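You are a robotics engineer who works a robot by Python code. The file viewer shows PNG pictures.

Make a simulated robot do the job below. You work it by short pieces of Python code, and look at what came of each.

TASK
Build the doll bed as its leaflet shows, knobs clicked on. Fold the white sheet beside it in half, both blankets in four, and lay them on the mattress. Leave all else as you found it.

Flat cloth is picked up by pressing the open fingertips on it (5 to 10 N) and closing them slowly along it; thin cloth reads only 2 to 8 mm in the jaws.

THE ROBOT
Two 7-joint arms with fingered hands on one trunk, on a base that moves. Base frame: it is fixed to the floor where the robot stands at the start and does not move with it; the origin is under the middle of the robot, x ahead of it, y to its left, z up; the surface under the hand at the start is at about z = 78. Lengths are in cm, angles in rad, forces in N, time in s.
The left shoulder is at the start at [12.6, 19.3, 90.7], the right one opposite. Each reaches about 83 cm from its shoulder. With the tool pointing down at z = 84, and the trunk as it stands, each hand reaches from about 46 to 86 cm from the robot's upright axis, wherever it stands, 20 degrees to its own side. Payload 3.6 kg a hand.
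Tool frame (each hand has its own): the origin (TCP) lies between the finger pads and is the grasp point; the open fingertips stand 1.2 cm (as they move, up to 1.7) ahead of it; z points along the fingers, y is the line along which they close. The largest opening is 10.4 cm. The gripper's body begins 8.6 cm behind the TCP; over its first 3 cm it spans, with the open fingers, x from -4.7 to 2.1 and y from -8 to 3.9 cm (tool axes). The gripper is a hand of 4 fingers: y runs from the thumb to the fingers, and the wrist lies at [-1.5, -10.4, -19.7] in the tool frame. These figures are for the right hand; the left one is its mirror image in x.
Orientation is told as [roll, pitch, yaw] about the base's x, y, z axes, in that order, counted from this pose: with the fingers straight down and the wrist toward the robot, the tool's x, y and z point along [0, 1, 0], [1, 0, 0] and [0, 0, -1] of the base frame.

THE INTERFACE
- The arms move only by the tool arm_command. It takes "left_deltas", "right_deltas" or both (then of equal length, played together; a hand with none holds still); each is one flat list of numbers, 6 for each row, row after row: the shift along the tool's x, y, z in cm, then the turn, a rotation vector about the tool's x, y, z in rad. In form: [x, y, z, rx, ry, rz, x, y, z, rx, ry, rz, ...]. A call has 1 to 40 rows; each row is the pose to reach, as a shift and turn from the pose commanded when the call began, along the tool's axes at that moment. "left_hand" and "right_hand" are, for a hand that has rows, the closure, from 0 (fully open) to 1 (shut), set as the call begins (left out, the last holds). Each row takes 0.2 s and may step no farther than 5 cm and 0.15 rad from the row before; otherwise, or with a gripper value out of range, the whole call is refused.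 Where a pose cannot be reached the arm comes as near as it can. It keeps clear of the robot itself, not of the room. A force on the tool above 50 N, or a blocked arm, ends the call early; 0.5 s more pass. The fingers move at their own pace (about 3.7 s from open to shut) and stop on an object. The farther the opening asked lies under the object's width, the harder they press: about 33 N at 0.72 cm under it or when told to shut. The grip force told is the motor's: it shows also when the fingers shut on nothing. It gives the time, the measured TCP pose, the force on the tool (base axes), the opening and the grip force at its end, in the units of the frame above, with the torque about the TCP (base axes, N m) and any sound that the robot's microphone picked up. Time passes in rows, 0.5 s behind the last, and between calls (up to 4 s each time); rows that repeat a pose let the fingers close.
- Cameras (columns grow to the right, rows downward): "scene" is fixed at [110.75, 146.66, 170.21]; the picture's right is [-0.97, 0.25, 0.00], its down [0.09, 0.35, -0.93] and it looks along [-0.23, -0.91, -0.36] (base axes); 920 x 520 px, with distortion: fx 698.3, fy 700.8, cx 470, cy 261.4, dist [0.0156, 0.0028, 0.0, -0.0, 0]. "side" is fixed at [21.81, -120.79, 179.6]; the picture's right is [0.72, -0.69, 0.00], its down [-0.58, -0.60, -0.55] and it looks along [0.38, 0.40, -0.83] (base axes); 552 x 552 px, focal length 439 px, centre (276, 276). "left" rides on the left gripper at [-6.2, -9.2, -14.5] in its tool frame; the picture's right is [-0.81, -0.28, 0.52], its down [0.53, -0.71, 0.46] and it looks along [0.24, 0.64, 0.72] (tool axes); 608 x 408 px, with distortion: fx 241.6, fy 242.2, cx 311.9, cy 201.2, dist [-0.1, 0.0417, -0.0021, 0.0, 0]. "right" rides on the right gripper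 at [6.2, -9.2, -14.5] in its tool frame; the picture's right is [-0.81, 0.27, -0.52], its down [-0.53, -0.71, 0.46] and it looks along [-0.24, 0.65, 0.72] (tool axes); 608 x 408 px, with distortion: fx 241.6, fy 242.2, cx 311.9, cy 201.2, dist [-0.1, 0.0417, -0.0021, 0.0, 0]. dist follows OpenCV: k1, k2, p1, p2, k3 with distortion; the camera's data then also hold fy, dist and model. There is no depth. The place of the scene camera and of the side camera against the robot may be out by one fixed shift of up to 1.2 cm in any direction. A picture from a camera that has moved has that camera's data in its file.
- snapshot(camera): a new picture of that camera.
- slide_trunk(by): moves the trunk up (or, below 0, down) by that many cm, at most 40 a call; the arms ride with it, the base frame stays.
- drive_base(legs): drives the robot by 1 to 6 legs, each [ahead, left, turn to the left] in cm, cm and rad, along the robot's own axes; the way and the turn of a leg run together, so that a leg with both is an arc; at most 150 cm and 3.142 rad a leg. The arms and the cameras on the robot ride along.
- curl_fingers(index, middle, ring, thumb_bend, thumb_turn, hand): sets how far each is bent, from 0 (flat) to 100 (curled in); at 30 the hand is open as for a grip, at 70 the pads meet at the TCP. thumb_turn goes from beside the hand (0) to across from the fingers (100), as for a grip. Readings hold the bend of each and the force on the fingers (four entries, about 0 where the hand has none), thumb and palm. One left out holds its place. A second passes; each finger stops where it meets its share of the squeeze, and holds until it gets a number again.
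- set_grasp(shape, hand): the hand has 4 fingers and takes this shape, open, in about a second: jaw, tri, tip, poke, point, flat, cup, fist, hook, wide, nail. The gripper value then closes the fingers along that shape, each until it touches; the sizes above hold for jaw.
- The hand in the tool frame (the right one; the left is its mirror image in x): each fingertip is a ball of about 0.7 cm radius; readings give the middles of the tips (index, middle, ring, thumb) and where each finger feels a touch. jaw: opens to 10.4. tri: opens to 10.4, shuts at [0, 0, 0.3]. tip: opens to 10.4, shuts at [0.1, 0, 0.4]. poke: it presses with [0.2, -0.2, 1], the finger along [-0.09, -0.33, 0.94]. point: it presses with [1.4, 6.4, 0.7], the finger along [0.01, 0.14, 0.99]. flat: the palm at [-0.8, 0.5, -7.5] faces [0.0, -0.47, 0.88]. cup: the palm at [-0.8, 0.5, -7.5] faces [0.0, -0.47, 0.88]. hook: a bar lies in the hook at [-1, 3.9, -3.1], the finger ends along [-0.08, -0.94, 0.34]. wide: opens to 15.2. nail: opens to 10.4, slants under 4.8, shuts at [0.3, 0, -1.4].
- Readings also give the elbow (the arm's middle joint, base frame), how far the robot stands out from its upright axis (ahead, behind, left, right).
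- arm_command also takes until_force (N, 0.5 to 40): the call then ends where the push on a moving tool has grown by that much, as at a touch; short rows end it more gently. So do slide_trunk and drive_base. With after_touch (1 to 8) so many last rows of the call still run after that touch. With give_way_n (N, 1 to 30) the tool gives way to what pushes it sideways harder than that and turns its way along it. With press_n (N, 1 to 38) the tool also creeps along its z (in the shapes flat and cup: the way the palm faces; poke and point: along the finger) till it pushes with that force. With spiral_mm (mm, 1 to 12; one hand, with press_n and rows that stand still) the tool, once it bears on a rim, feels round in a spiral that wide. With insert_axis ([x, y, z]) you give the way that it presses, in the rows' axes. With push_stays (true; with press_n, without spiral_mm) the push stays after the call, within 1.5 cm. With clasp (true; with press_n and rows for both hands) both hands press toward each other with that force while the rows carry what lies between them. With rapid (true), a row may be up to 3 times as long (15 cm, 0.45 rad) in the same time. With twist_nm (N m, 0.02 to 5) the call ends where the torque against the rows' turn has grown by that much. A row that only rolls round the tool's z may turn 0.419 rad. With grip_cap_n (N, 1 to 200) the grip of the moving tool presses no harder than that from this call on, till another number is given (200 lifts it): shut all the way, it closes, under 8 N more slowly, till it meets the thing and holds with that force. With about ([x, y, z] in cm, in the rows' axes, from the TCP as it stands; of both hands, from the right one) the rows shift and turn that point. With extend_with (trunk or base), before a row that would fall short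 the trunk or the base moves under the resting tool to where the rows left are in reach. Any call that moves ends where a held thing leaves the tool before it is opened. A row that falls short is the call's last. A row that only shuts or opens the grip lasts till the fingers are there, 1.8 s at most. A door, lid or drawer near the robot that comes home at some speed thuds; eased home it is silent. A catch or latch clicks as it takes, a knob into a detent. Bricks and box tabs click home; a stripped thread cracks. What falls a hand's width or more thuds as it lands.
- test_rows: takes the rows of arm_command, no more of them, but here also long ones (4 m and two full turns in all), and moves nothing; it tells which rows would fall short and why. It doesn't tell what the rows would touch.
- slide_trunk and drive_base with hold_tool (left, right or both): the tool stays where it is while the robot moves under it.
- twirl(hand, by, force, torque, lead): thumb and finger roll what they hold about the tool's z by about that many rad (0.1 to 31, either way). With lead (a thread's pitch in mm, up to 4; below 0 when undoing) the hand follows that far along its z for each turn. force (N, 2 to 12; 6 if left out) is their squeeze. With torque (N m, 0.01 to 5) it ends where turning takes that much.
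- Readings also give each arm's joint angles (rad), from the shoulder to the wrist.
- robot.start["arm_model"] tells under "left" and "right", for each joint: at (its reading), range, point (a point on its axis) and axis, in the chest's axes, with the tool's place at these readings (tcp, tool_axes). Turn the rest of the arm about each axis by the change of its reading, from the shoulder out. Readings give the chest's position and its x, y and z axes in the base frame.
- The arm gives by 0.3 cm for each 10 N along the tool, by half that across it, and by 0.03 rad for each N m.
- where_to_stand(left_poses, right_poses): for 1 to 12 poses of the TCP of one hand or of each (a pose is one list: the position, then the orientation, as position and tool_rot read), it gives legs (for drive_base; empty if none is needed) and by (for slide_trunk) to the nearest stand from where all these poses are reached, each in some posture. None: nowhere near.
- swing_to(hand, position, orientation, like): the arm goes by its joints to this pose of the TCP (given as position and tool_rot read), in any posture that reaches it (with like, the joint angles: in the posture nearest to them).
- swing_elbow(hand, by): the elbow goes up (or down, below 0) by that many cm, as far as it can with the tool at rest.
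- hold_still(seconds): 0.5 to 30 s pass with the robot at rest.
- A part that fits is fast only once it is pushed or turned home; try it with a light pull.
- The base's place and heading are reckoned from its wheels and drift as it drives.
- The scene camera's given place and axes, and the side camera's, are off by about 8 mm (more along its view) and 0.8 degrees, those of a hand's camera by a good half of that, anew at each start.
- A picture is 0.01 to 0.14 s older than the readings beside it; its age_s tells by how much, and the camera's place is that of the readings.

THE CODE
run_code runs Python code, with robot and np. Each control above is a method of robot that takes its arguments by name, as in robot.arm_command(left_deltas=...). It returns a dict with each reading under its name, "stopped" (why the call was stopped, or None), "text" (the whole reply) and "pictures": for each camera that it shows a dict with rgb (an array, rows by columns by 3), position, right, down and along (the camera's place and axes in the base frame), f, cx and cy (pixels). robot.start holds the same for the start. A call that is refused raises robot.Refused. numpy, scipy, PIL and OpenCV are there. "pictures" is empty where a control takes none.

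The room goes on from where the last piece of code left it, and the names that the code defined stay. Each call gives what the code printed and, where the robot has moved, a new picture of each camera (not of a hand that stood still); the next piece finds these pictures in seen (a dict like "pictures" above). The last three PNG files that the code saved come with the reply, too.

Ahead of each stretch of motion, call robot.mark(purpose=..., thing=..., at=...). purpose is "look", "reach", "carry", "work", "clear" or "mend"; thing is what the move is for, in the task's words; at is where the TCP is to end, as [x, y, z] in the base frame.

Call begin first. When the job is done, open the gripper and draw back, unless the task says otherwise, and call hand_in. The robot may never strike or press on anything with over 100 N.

Request:
begin()

```text
The code runs in /workdir/runs/start0.
t: 0.0
left_position: [48.29, -7.81, 105.46]
left_tool_rot: [0.0, 0.0, 0.0]
left_force: [0.0, 0.0, 0.0]
left_torque: [0.0, 0.0, 0.0]
left_width: 10.38
left_grip_force: 0.1
left_shape: jaw
left_bend: [30.0, 30.0, 30.0, 30.0, 97.0]
left_finger forces: [0.0, 0.0, 0.1, 0.0, 0.0, 0.0]
left_fingertips: [[-0.58, 5.75, 0.28], [1.09, 5.93, 0.43], [2.79, 6.06, -0.08], [0.01, -5.87, 0.25]]
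left_joint angles: [2.937, 0.052, -1.117, 1.393, 1.456, -2.011, 1.307]
left_elbow: [37.4, 18.3, 109.9]
right_position: [36.51, -46.45, 101.03]
right_tool_rot: [0.0, 0.002, 0.0]
right_force: [0.0, 0.0, 0.0]
right_torque: [0.0, 0.0, 0.0]
right_width: 10.38
right_grip_force: 0.0
right_shape: jaw
right_bend: [30.0, 30.0, 30.0, 30.0, 97.0]
right_finger forces: [0.1, 0.0, 0.1, 0.0, 0.0, 0.0]
right_fingertips: [[0.62, 5.79, 0.32], [-1.04, 5.86, 0.4], [-2.82, 5.86, 0.0], [0.01, -5.87, 0.2]]
right_joint angles: [1.403, 2.482, -0.424, 1.716, -0.646, 1.21, 2.89]
right_elbow: [0.1, -39.3, 111.3]
trunk travel left (down, up): [-14.2, 39.4]
robot x, y, heading: [0.06, -0.18, 0.001]
stands out: [56.0, 30.0, 26.0, 53.0]
chest position: [11.16, 0.0, 92.04]
chest axes: [[0.7334, 0.0, -0.6798], [0.0, 1.0, 0.0], [0.6798, 0.0, 0.7334]]
at 0 s; pictures: scene, right, left, side
```

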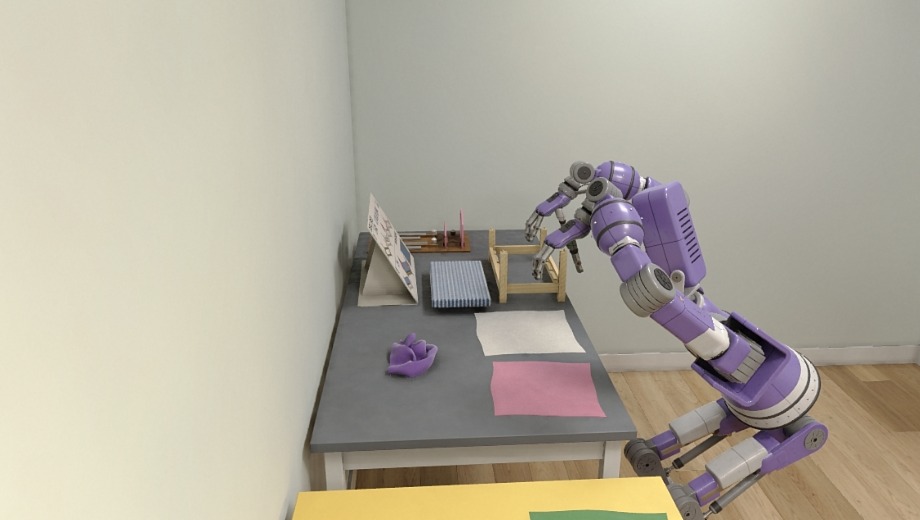

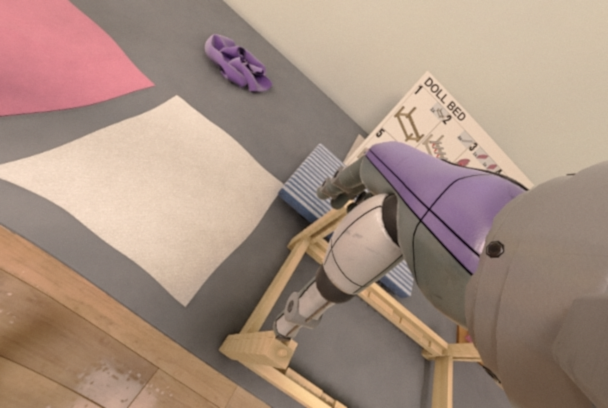

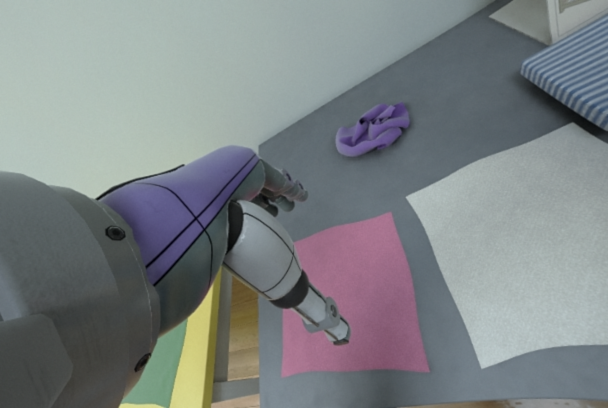

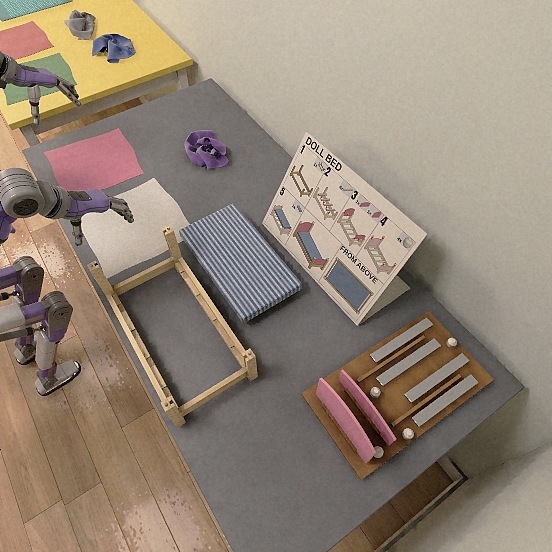

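```python
from PIL import Image
import cv2, json
print(robot.start.keys())
P=robot.start['pictures']
for k,v in P.items():
    print(k,{a:(b if a!='rgb' else b.shape) for a,b in v.items()})
def crop(img,box,s,name):
    im=Image.fromarray(img).crop(box); im=im.resize((int(im.width*s),int(im.height*s)),Image.BICUBIC); im.save(name)
crop(P['side']['rgb'],(250,120,440,335),5,'a.png')
crop(P['side']['rgb'],(290,300,510,490),5,'b.png')
crop(P['side']['rgb'],(70,170,320,440),4,'c.png')
print(robot.start['arm_model'])
```

```text
dict_keys(['stopped', 'text', 't', 'left_position', 'left_tool_rot', 'left_force', 'left_torque', 'left_width', 'left_grip_force', 'left_shape', 'left_bend', 'left_finger forces', 'left_fingertips', 'left_joint angles', 'left_elbow', 'right_position', 'right_tool_rot', 'right_force', 'right_torque', 'right_width', 'right_grip_force', 'right_shape', 'right_bend', 'right_finger forces', 'right_fingertips', 'right_joint angles', 'right_elbow', 'trunk travel left (down, up)', 'robot x, y, heading', 'stands out', 'chest position', 'chest axes', 'pictures', 'arm_model'])
scene {'position': array([110.75, 146.66, 170.21]), 'right': array([-0.9693,  0.2458,  0.    ]), 'down': array([ 0.088 ,  0.3472, -0.9337]), 'along': array([-0.2295, -0.905 , -0.3582]), 'f': 698.3, 'cx': 470.0, 'cy': 261.4, 'fy': 700.8, 'dist': array([ 0.0156,  0.0028,  0.    , -0.    ,  0.    ]), 'model': 'radial', 'age_s': 0.099, 'rgb': (520, 920, 3)}
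right {'position': array([ 27.42, -40.18, 115.49]), 'right': array([ 0.2756, -0.8102,  0.5173]), 'down': array([-0.7137, -0.5329, -0.4545]), 'along': array([ 0.6439, -0.2439, -0.7252]), 'f': 241.6, 'cx': 311.9, 'cy': 201.2, 'fy': 242.2, 'dist': array([-0.1   ,  0.0417, -0.0021,  0.    ,  0.    ]), 'model': 'radial', 'age_s': 0.025, 'rgb': (408, 608, 3)}
left {'position': array([ 39.15, -14.07, 119.88]), 'right': array([-0.275 , -0.8103, -0.5174]), 'down': array([-0.7134,  0.5328, -0.4552]), 'along': array([ 0.6445,  0.2439, -0.7246]), 'f': 241.6, 'cx': 311.9, 'cy': 201.2, 'fy': 242.2, 'dist': array([-0.1   ,  0.0417, -0.0021,  0.    ,  0.    ]), 'model': 'radial', 'age_s': 0.039, 'rgb': (408, 608, 3)}
side {'position': array([  21.81, -120.79,  179.6 ]), 'right': array([ 0.721, -0.693,  0.   ]), 'down': array([-0.5772, -0.6005, -0.5534]), 'along': array([ 0.3835,  0.399 , -0.8329]), 'f': 438.9, 'cx': 276.0, 'cy': 276.0, 'age_s': 0.074, 'rgb': (552, 552, 3)}
{'left': {'at': [2.93704, 0.05166, -1.11701, 1.39225, 1.45543, -2.00992, 1.30795], 'range': [[-1.15192, 2.96706], [-0.40143, 2.56563], [-2.56563, 2.56563], [0.03491, 2.51327], [-2.86234, 2.86234], [-2.00713, 2.00713], [-3.00197, 3.00197]], 'point': [[2.0, 12.46, 0.0], [2.0, 19.26, 0.0], [3.9, 19.74, 9.15], [7.11, 18.25, 30.9], [4.43, 10.81, 36.46], [-2.95, -6.31, 42.45], [2.46, -6.31, 41.48]], 'axis': [[0.0, -1.0, 0.0], [-0.9791, 0.0, 0.2032], [-0.2029, -0.0516, -0.9778], [0.8846, -0.4378, -0.1605], [0.3771, 0.8742, -0.3059], [-0.1705, -0.2591, -0.9507], [-0.9843, 0.0, 0.1766]], 'slides': [False, False, False, False, False, False, False], 'tcp': [18.11, -7.81, 35.08], 'tool_axes': [[0.0001, 1.0, 0.0006], [0.7334, -0.0005, 0.6798], [0.6798, 0.0004, -0.7334]]}, 'right': {'at': [1.40359, 2.48221, -0.42412, 1.71601, -0.6463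, 1.20934, 2.89027], 'range': [[-1.15192, 2.96706], [-0.40143, 2.56563], [-2.56563, 2.56563], [0.03491, 2.51327], [-2.86234, 2.86234], [-2.00713, 2.00713], [-3.00197, 3.00197]], 'point': [[2.0, -12.46, 0.0], [2.0, -19.26, 0.0], [-5.29, -25.0, 1.23], [-21.15, -39.33, 6.6], [-18.54, -43.38, 14.98], [-8.57, -47.94, 31.21], [-3.16, -47.95, 30.23]], 'axis': [[0.0, -1.0, 0.0], [-0.1664, 0.0, -0.9861], [-0.7793, -0.6127, 0.1315], [-0.4821, 0.7203, 0.4987], [0.5088, -0.2331, 0.8287], [0.0446, 0.9685, 0.2451], [0.9841, -0.0004, -0.1776]], 'slides': [False, False, False, False, False, False, False], 'tcp': [12.49, -46.45, 23.82], 'tool_axes': [[0.0004, 1.0, 0.0003], [0.7341, -0.0005, 0.6791], [0.6791, 0.0, -0.7341]]}}
at 0 s; pictures: a.png, b.png, c.png
```

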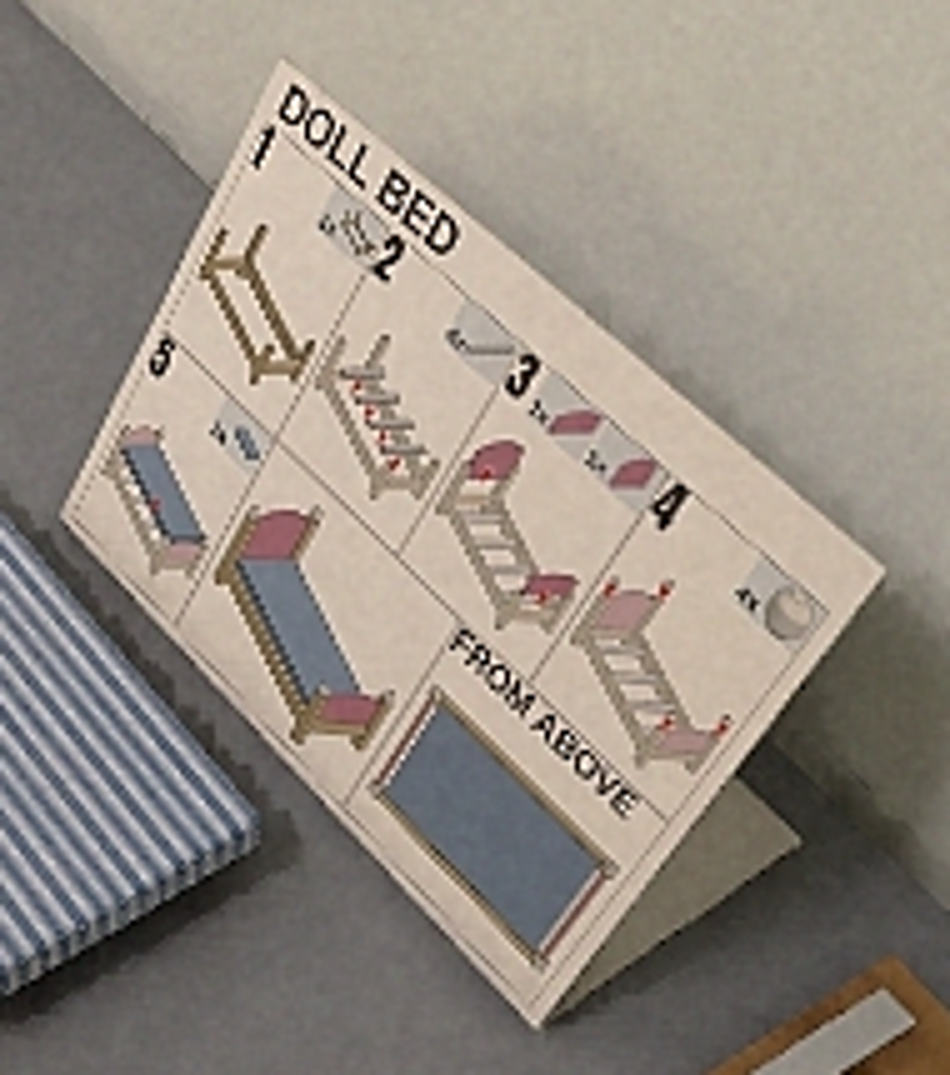

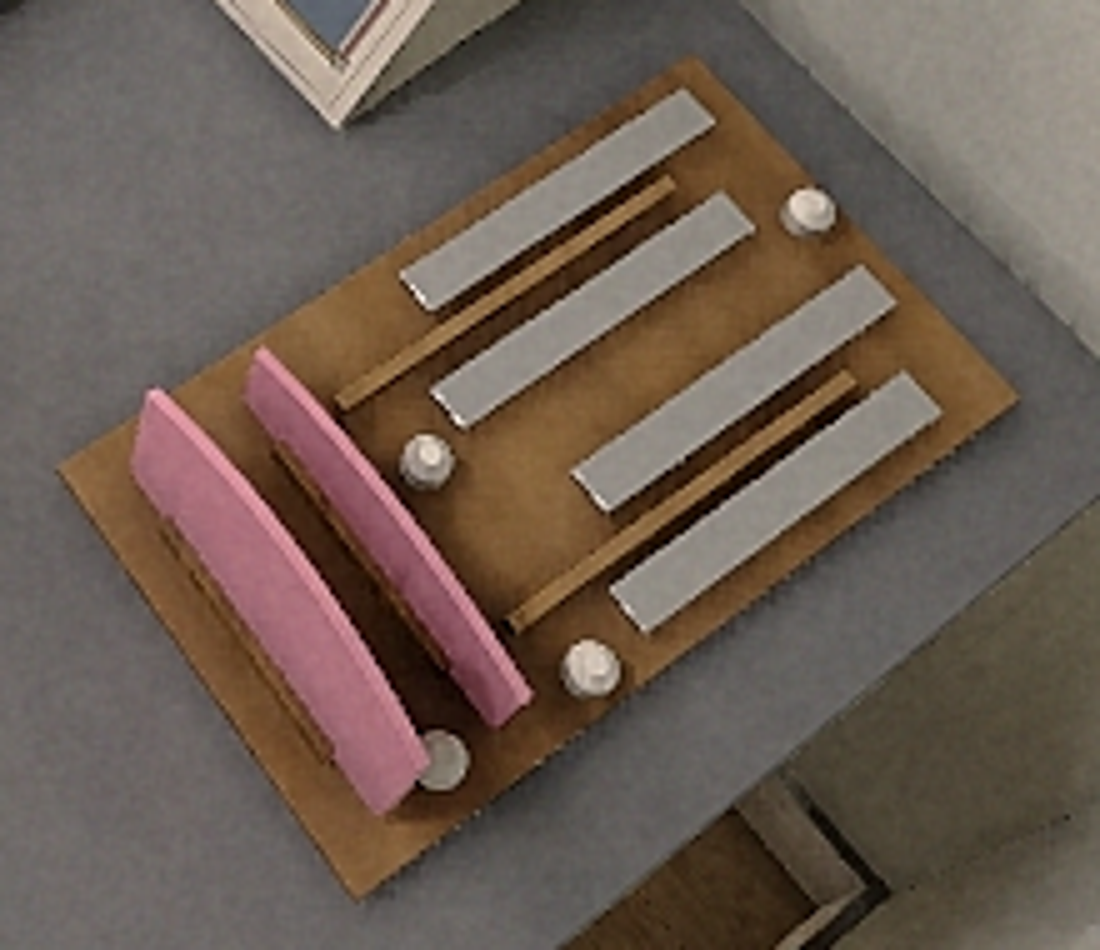

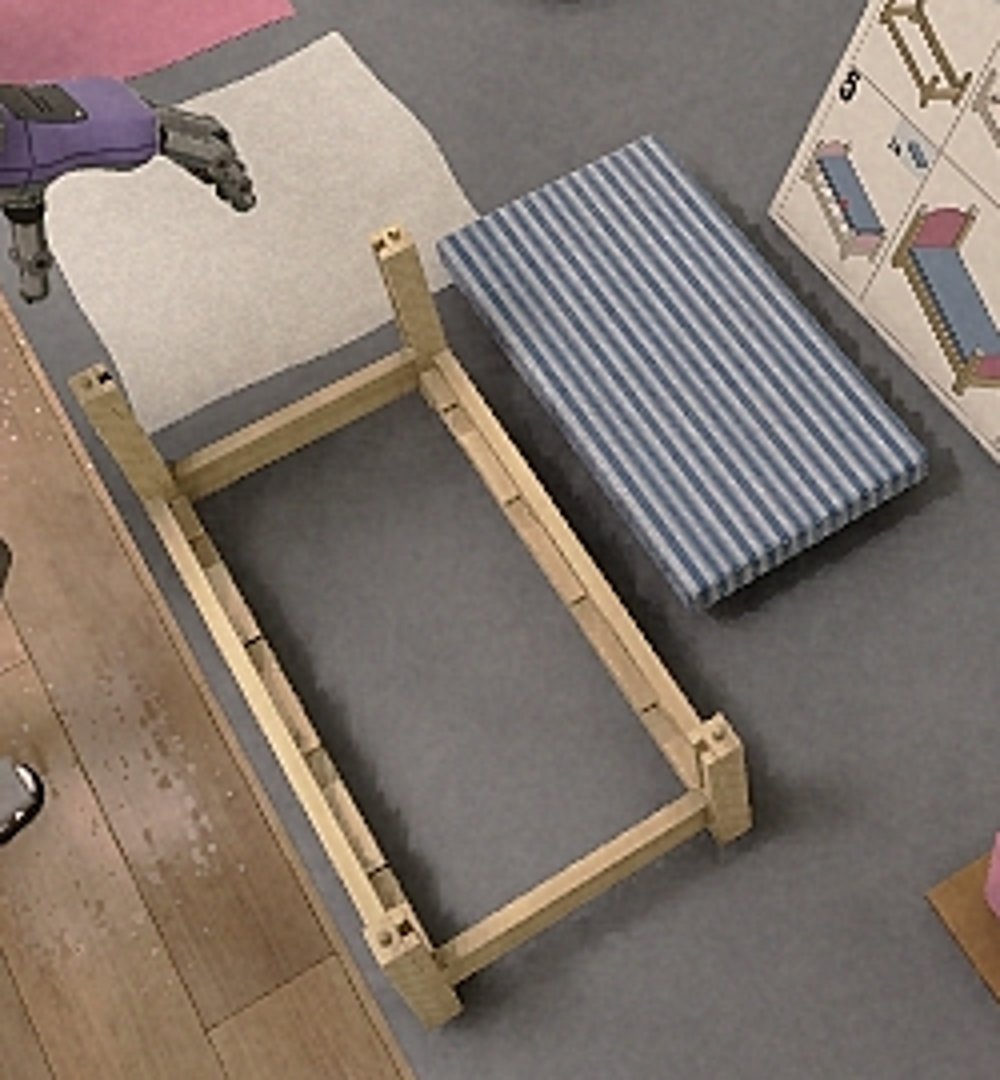

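```python
import time
def snap(cam):
    r=robot.snapshot(camera=cam)
    return r['pictures'][cam]
def avg(cam,n=6):
    ps=[snap(cam) for i in range(n)]
    p=dict(ps[-1]); p['rgb']=np.clip(np.mean([q['rgb'].astype(float) for q in ps],0)+.5,0,255).astype(np.uint8); return p
t0=time.time()
S0=avg('side',8); C0=avg('scene',8); L0=avg('left',6); R0=avg('right',6)
print(time.time()-t0)
crop(S0['rgb'],(0,0,260,260),4,'a.png')
crop(C0['rgb'],(330,180,660,440),3.5,'b.png')
crop(L0['rgb'],(260,0,608,408),3,'c.png')
```

```text
8.297354936599731
at 0 s; pictures: a.png, b.png, c.png
```

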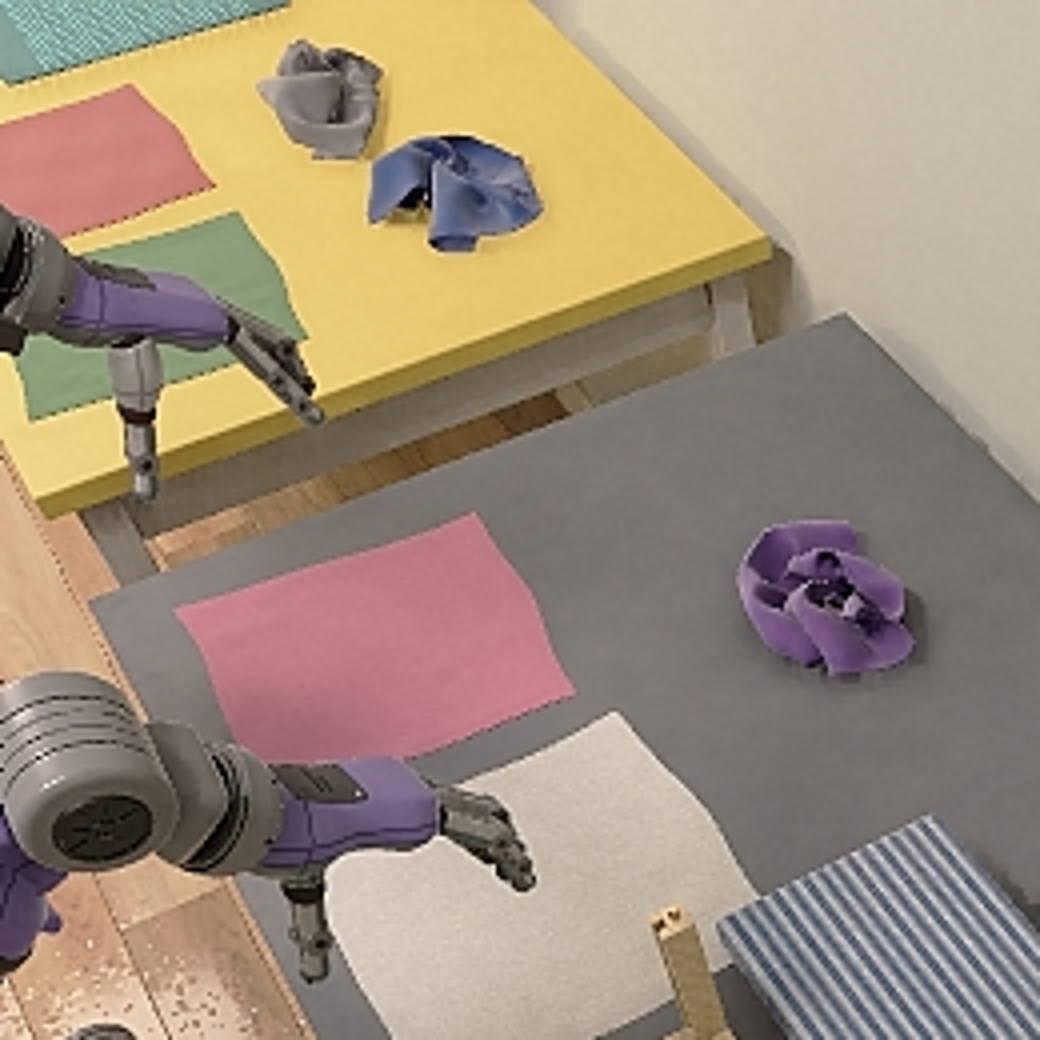

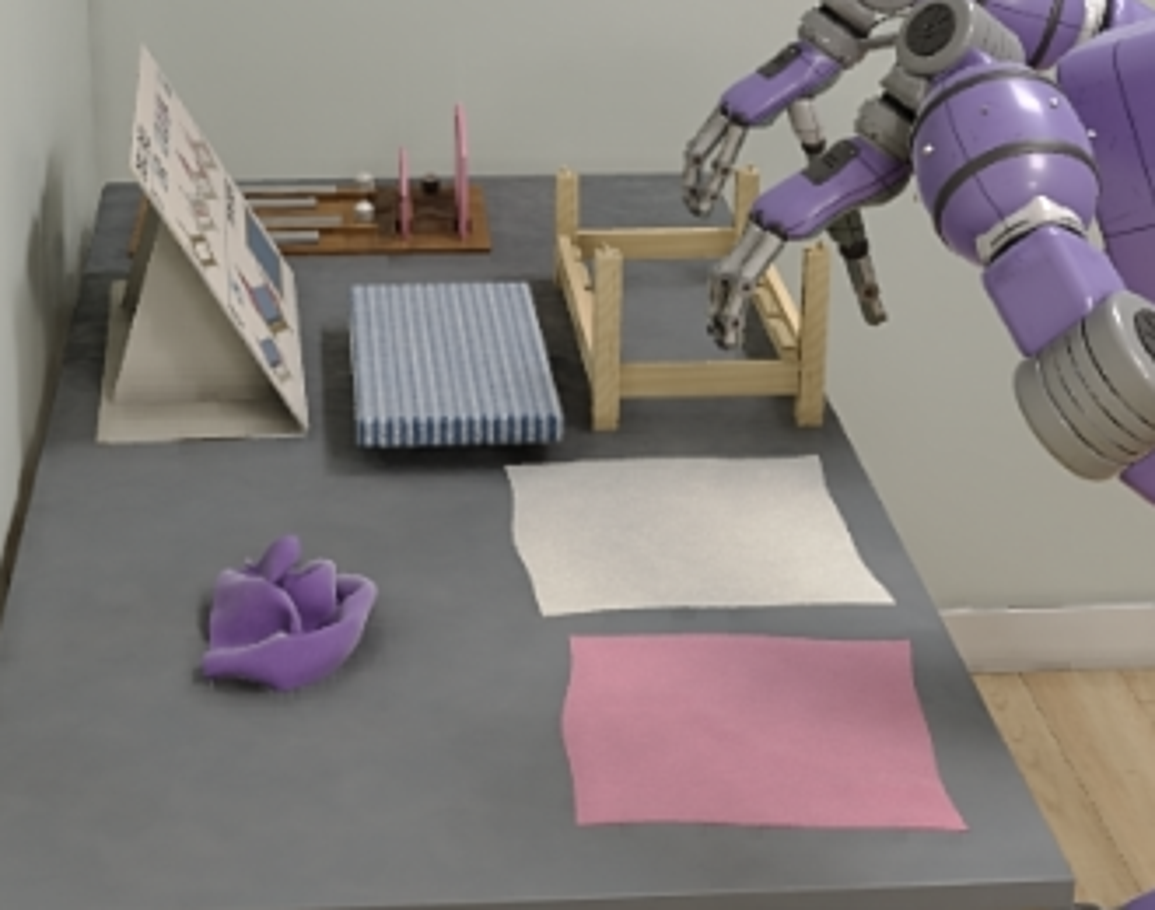

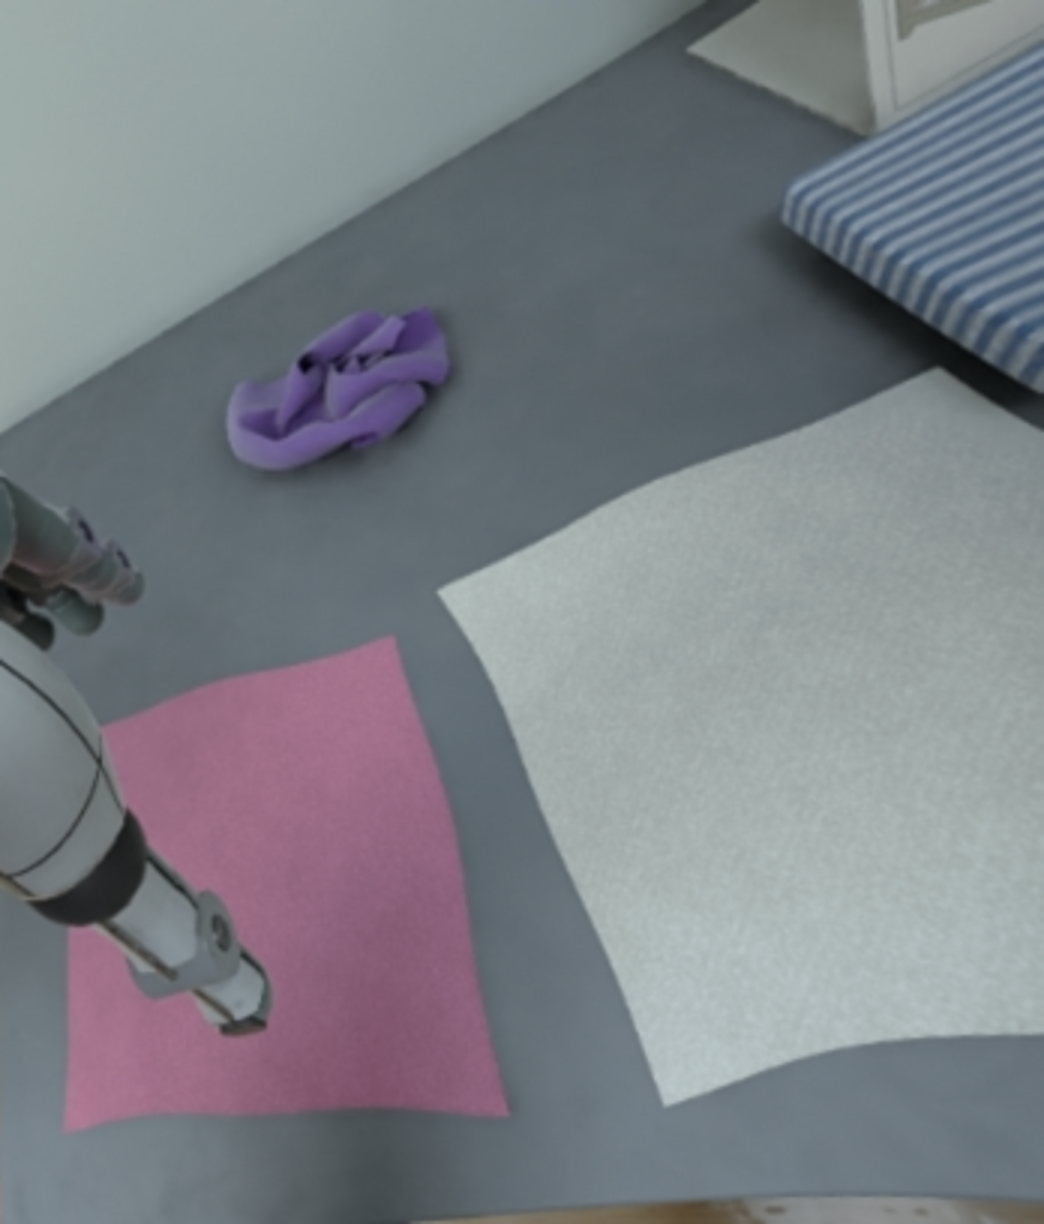

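```python
from scipy.spatial.transform import Rotation as Rot
from scipy.optimize import least_squares
def KD(p):
    K=np.array([[p['f'],0,p['cx']],[0,p.get('fy',p['f']),p['cy']],[0,0,1.]])
    return K,np.array(p.get('dist',np.zeros(5)),float)
def RM(p): 
    M=np.array([p['right'],p['down'],p['along']],float)
    U,_,V=np.linalg.svd(M); return U@V
def proj(p,X):
    X=np.atleast_2d(np.array(X,float)); K,D=KD(p)
    c=(X-np.array(p['position']))@RM(p).T
    x=c[:,0]/c[:,2]; y=c[:,1]/c[:,2]; r2=x*x+y*y
    k=1+D[0]*r2+D[1]*r2**2+D[4]*r2**3
    xd=x*k+2*D[2]*x*y+D[3]*(r2+2*x*x); yd=y*k+D[2]*(r2+2*y*y)+2*D[3]*x*y
    uv=np.stack([K[0,0]*xd+K[0,2],K[1,1]*yd+K[1,2]],1)
    uv[c[:,2]<=0]=-1e4
    return uv
def ray(p,uv):
    K,D=KD(p)
    u=cv2.undistortPointsIter(np.array(uv,float).reshape(-1,1,2),K,D,None,None,(3,100,1e-9)).reshape(-1,2)
    d=np.c_[u,np.ones(len(u))]@RM(p); return d/np.linalg.norm(d,axis=1)[:,None]
def onz(p,uv,z):
    d=ray(p,uv); o=np.array(p['position'])
    return o+d*((z-o[2])/d[:,2])[:,None]
def tri(obs):
    A=np.zeros((3,3));b=np.zeros(3)
    for p,uv in obs:
        d=ray(p,[uv])[0]; M=np.eye(3)-np.outer(d,d); A+=M; b+=M@np.array(p['position'])
    X=np.linalg.solve(A,b)
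    return X,[np.round(proj(p,X)[0]-uv,1) for p,uv in obs]
def ortho(p,x0,x1,y0,y1,z,s=10,name=None,grid=5):
    # top view: up = +x, left = +y
    xs=x1-(np.arange(int((x1-x0)*s))+.5)/s; ys=y1-(np.arange(int((y1-y0)*s))+.5)/s
    Y,X=np.meshgrid(ys,xs)
    uv=proj(p,np.c_[X.ravel(),Y.ravel(),np.full(X.size,z)]).astype(np.float32)
    im=cv2.remap(p['rgb'],uv[:,0].reshape(X.shape),uv[:,1].reshape(X.shape),cv2.INTER_CUBIC)
    if grid:
        im=im.copy()
        for x in np.arange(np.ceil(x0/grid)*grid,x1,grid):
            for y in np.arange(np.ceil(y0/grid)*grid,y1,grid):
                cv2.drawMarker(im,(int((y1-y)*s),int((x1-x)*s)),(255,255,0),cv2.MARKER_CROSS,5,1)
            cv2.putText(im,'%g'%x,(0,int((x1-x)*s)+4),0,.4,(255,0,0),1)
        for y in np.arange(np.ceil(y0/grid)*grid,y1,grid):
            cv2.putText(im,'%g'%y,(int((y1-y)*s)-12,10),0,.4,(255,0,0),1)
    if name: Image.fromarray(im).save(name)
    return im
np.set_printoptions(precision=2,suppress=True,linewidth=150)
ortho(S0,25,115,-135,35,78,8,'a.png')
ortho(C0,25,115,-135,35,78,8,'b.png')
ortho(L0,25,115,-70,35,78,10,'c.png')
```

```text
at 0 s; pictures: a.png, b.png, c.png
```

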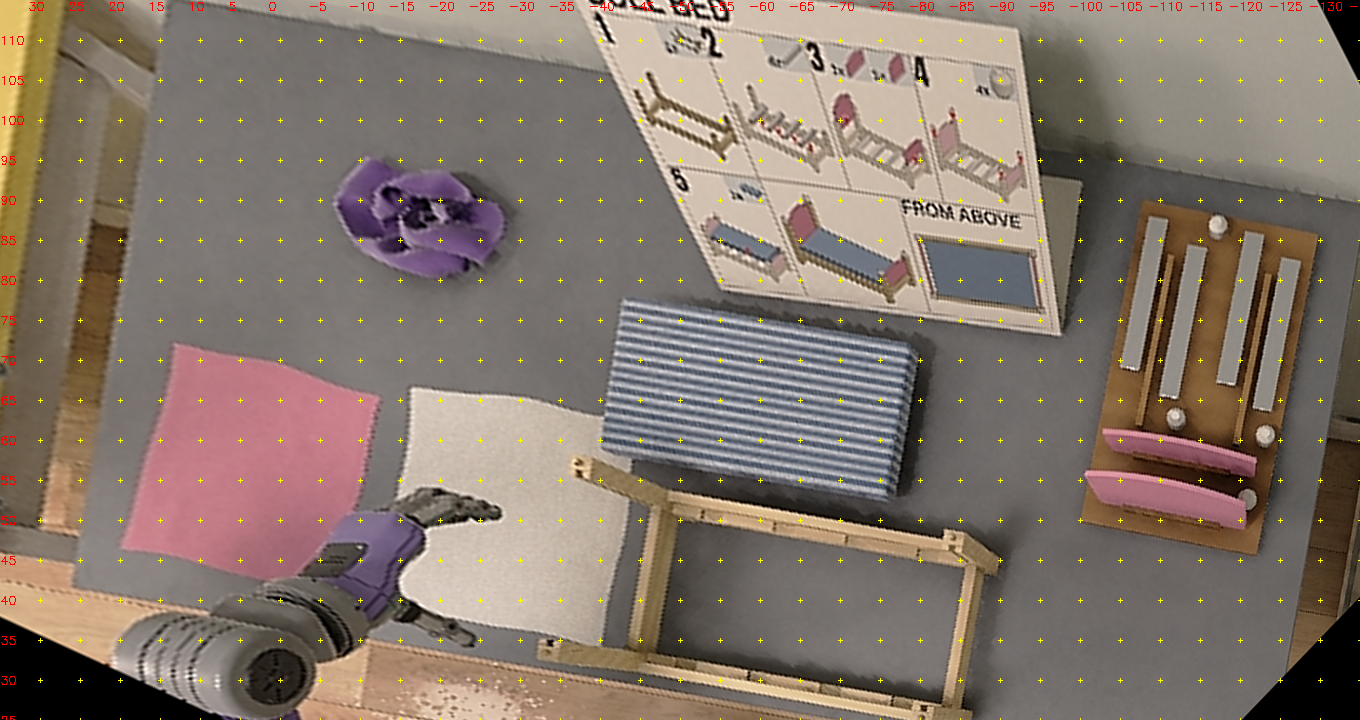

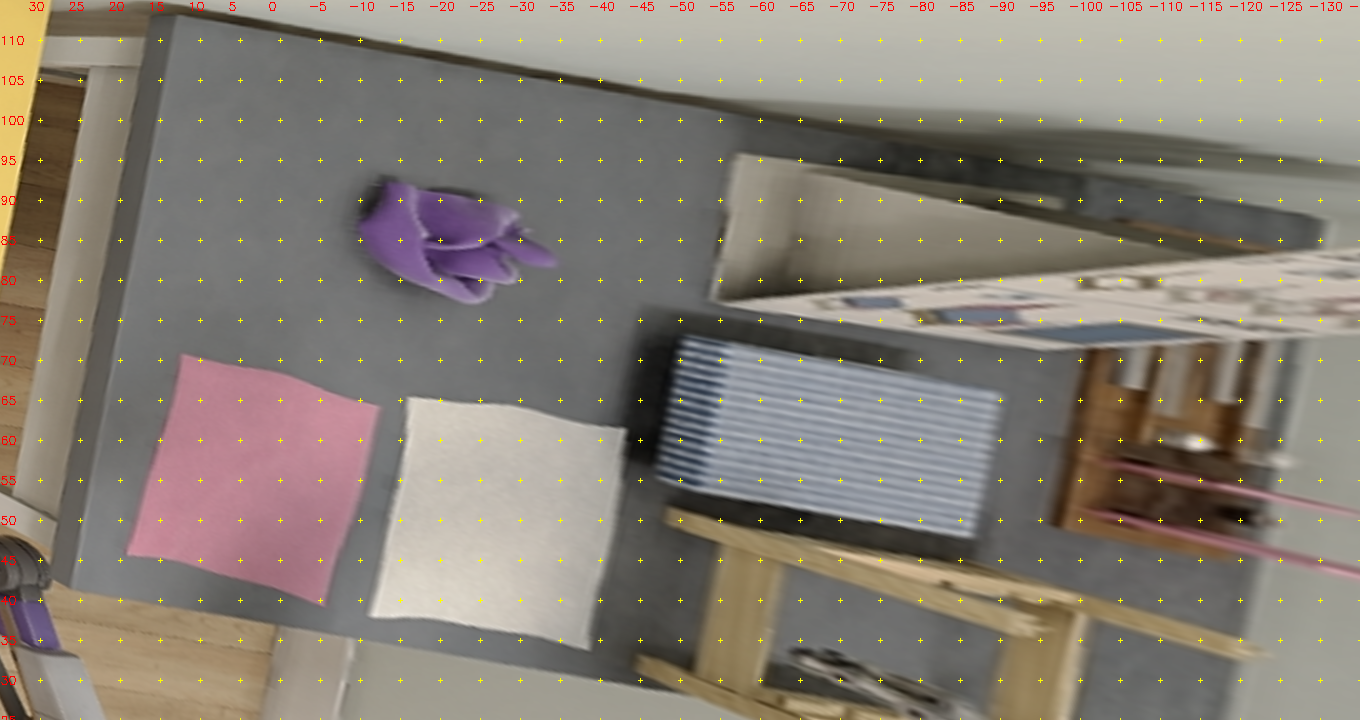

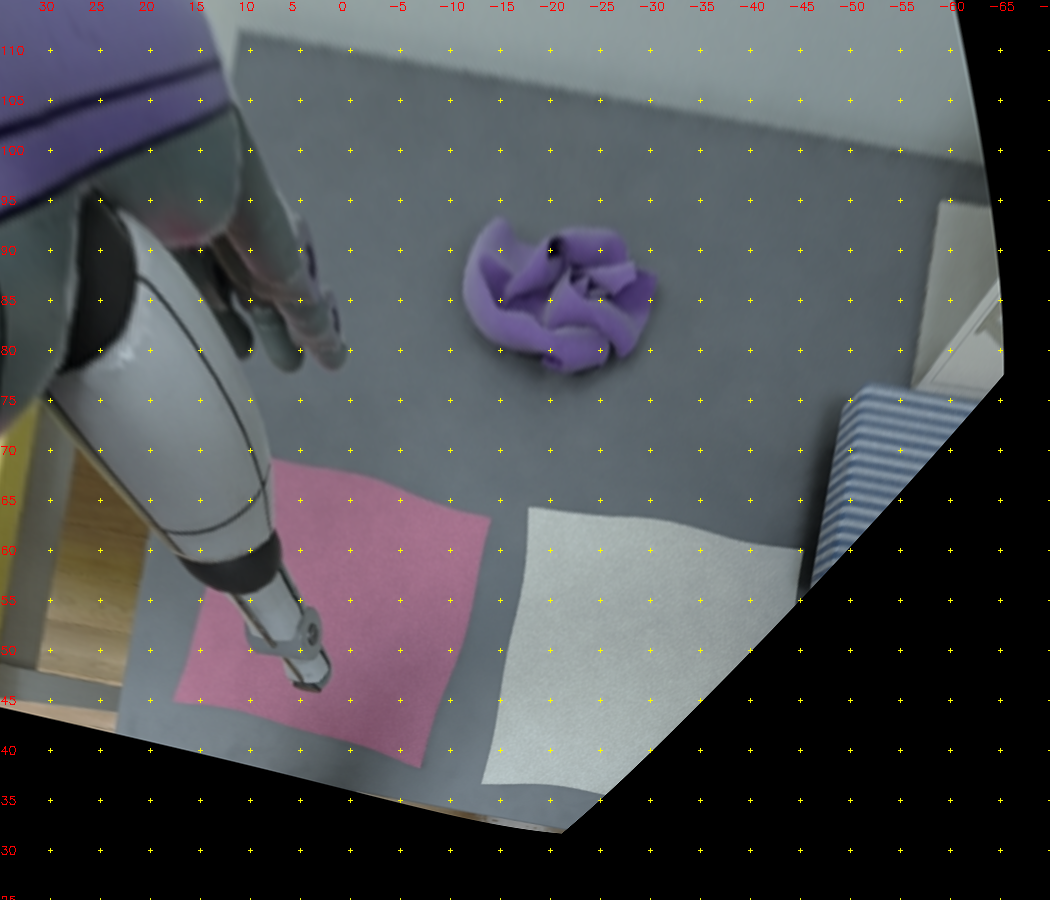

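```python
def zoom(p,box,s,name=None,step=10,pts=None,gam=1.0):
    img=p['rgb'] if isinstance(p,dict) else p
    x0,y0,x1,y1=box
    M=np.array([[s,0,-x0*s],[0,s,-y0*s]],float)   # pixel centre (x,y)-> ((x-x0)*s,(y-y0)*s)
    im=cv2.warpAffine(img,M,(int((x1-x0)*s),int((y1-y0)*s)),flags=cv2.INTER_CUBIC)
    if gam!=1: im=(255*(im/255.)**gam).astype(np.uint8)
    if step:
        for x in range(int(np.ceil(x0/step)*step),x1,step):
            cv2.line(im,(int((x-x0)*s),0),(int((x-x0)*s),6),(255,0,0),1); cv2.putText(im,str(x),(int((x-x0)*s)-12,17),0,.38,(255,0,0),1)
        for y in range(int(np.ceil(y0/step)*step),y1,step):
            cv2.line(im,(0,int((y-y0)*s)),(6,int((y-y0)*s)),(255,0,0),1); cv2.putText(im,str(y),(8,int((y-y0)*s)+4),0,.38,(255,0,0),1)
    if pts is not None:
        for q in pts: cv2.drawMarker(im,(int(round((q[0]-x0)*s)),int(round((q[1]-y0)*s))),(0,255,0),cv2.MARKER_CROSS,9,1)
    if name: Image.fromarray(im).save(name)
    return im
zoom(C0,(350,185,590,325),6,'a.png')
zoom(R0,(200,130,520,408),4,'b.png',20)
zoom(S0,(300,300,500,490),6,'c.png')
```

```text
at 0 s; pictures: a.png, b.png, c.png
```

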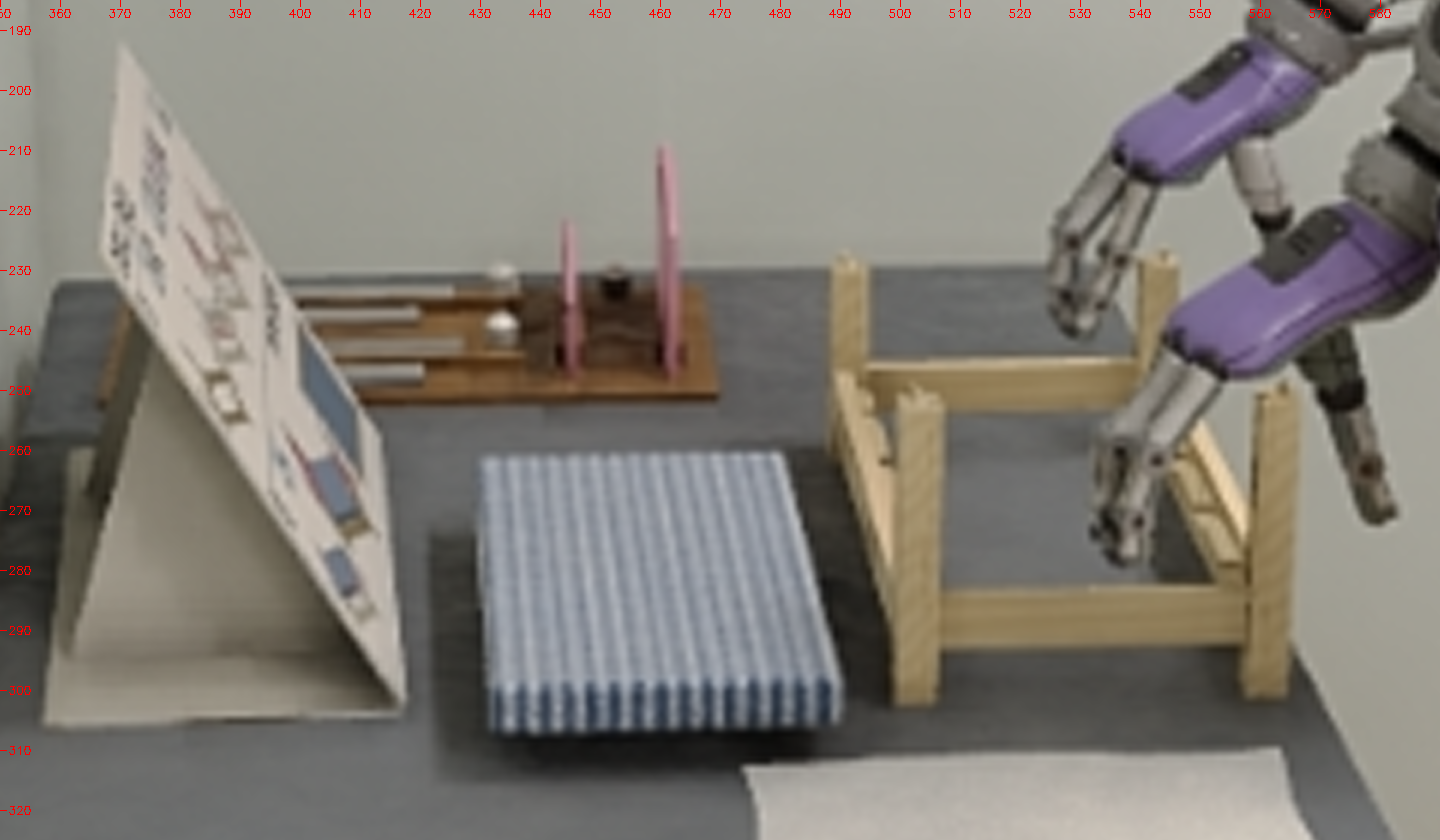

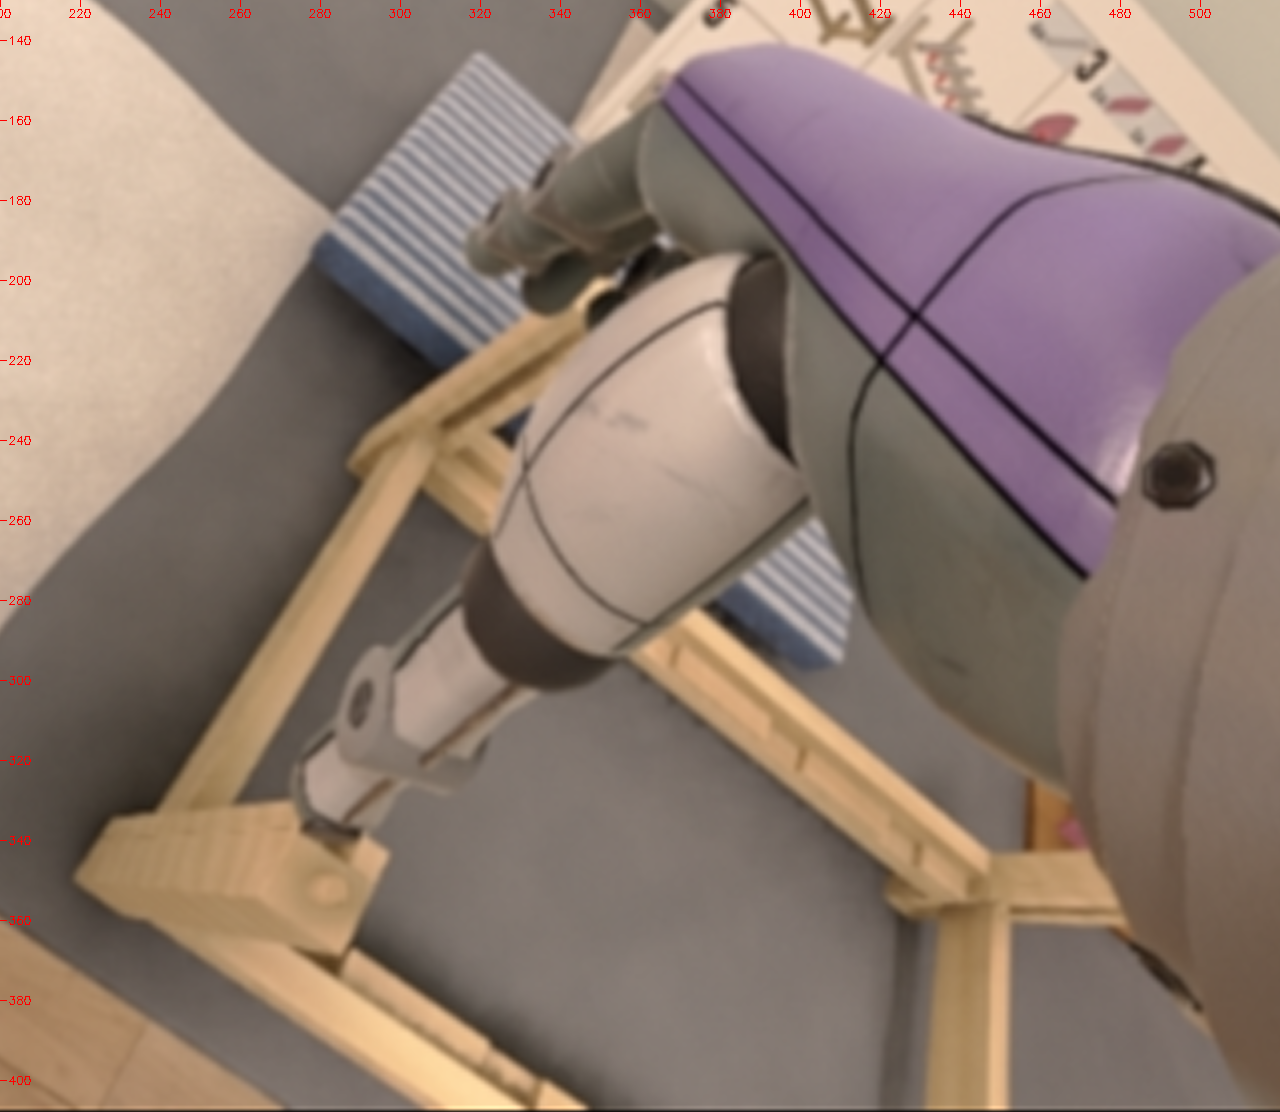

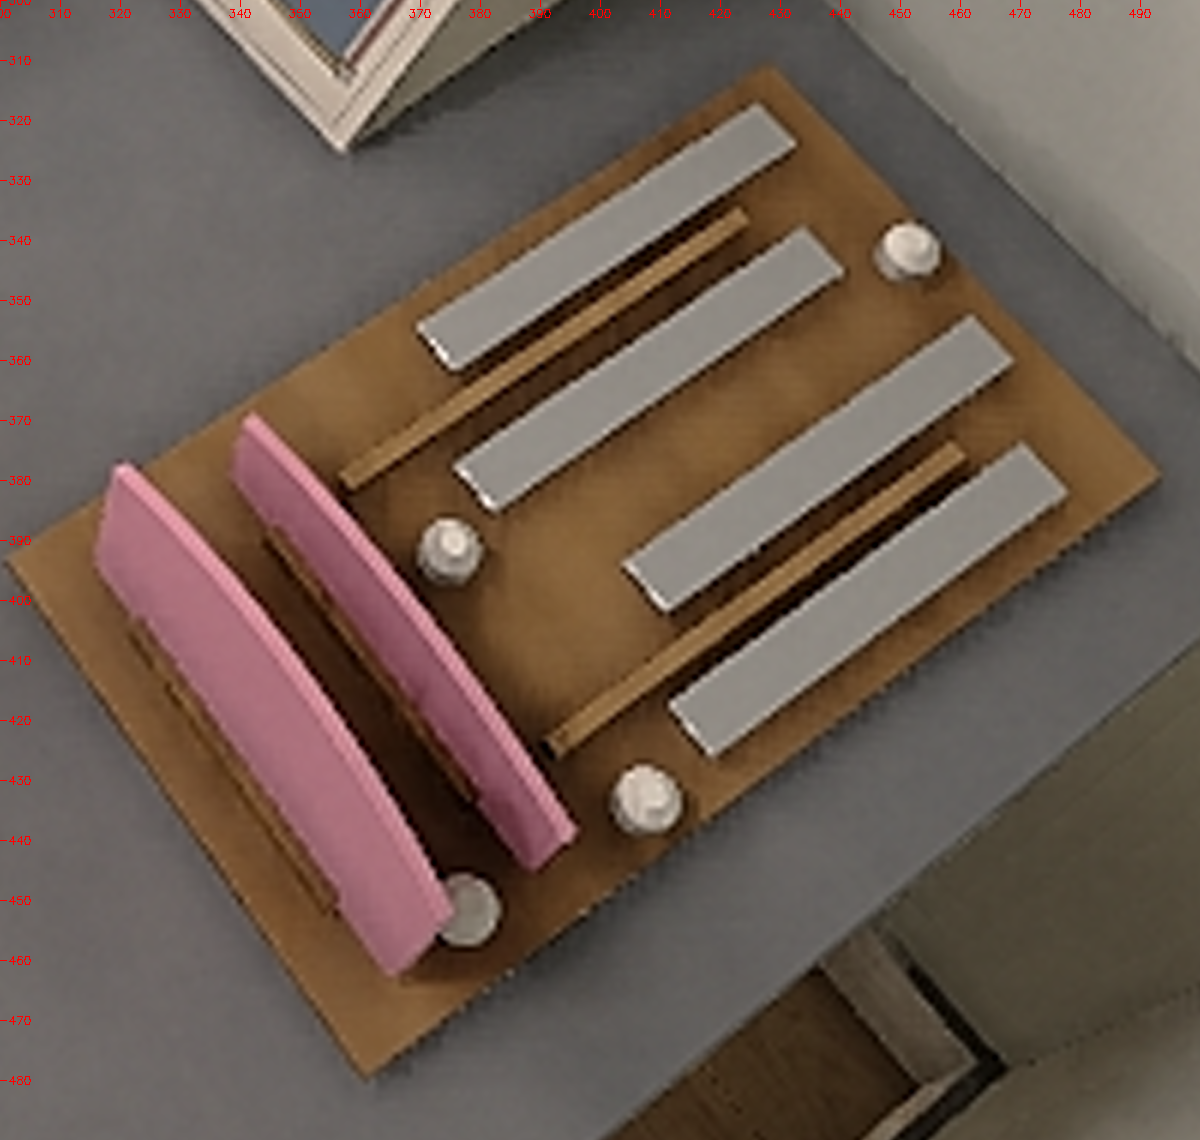

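```python
def subpix(p,uv,w=4):
    g=cv2.cvtColor(p['rgb'],cv2.COLOR_RGB2GRAY).astype(np.float32)
    c=np.array(uv,np.float32).reshape(-1,1,2).copy()
    cv2.cornerSubPix(g,c,(w,w),(-1,-1),(3,50,0.01)); return c.reshape(-1,2)
def montage(items,name,r=10,s=8,cols=8):
    T=[]
    for lab,p,uv in items:
        x0=uv[0]-r;y0=uv[1]-r
        M=np.array([[s,0,-x0*s],[0,s,-y0*s]],float)
        im=cv2.warpAffine(p['rgb'],M,(2*r*s,2*r*s),flags=cv2.INTER_CUBIC)
        cv2.drawMarker(im,(r*s,r*s),(0,255,0),cv2.MARKER_CROSS,9,1)
        cv2.putText(im,lab,(2,12),0,.42,(255,255,0),1); im[:,-1]=0; im[-1]=0
        T.append(im)
    while len(T)%cols: T.append(np.zeros_like(T[0]))
    Image.fromarray(np.vstack([np.hstack(T[i:i+cols]) for i in range(0,len(T),cols)])).save(name)
cams={'S':S0,'C':C0,'L':L0,'R':R0}
obs={
'pFL':{'S':(43.5,151.5),'C':(606,416.5),'L':(281.5,377),},
'pBL':{'S':(118.5,127.8),'C':(494.5,415)},
'pBR':{'S':(143.5,173),'C':(493,361.5),'L':(391,211.5),'R':(153.5,85)},
'pFR':{'C':(590,363),'L':(429.5,371.5)},
'wBL':{'S':(153.5,177.5),'C':(484.5,355.5),'L':(405.5,197),'R':(177,95)},
'wFL':{'C':(585.5,352),'L':(481.5,368.5)},
'wBR':{'C':(474,312.7),'L':(573,122)},
'wFR':{'S':(107.5,277.5),'C':(563.5,309.7),'R':(186.5,305.5)},
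'tFL':{'S':(22.5,150.2),'C':(637,431)},
'tBL':{'S':(211.5,78),'C':(310,444),'L':(258,146)},
'tBR':{'S':(524,388),'C':(359,232)},
'lTL':{'S':(306,131.5),'C':(366.5,226),'R':(428.5,70.5)},
'lTR':{'S':(427,234),'C':(370.3,192)},
'lBL':{'S':(262,223),'C':(417.3,303),'L':(550.5,45)},
'yFL':{'S':(301,393),'C':(469.8,250.5)},
'yFR':{'S':(361,479.5),'C':(466.5,232.5)},
}
items=[]
for n,o in obs.items():
    for c,uv in o.items():
        items.append((n+' '+c,cams[c],uv))
montage(items,'a.png')
```

```text
at 0 s; pictures: a.png
```

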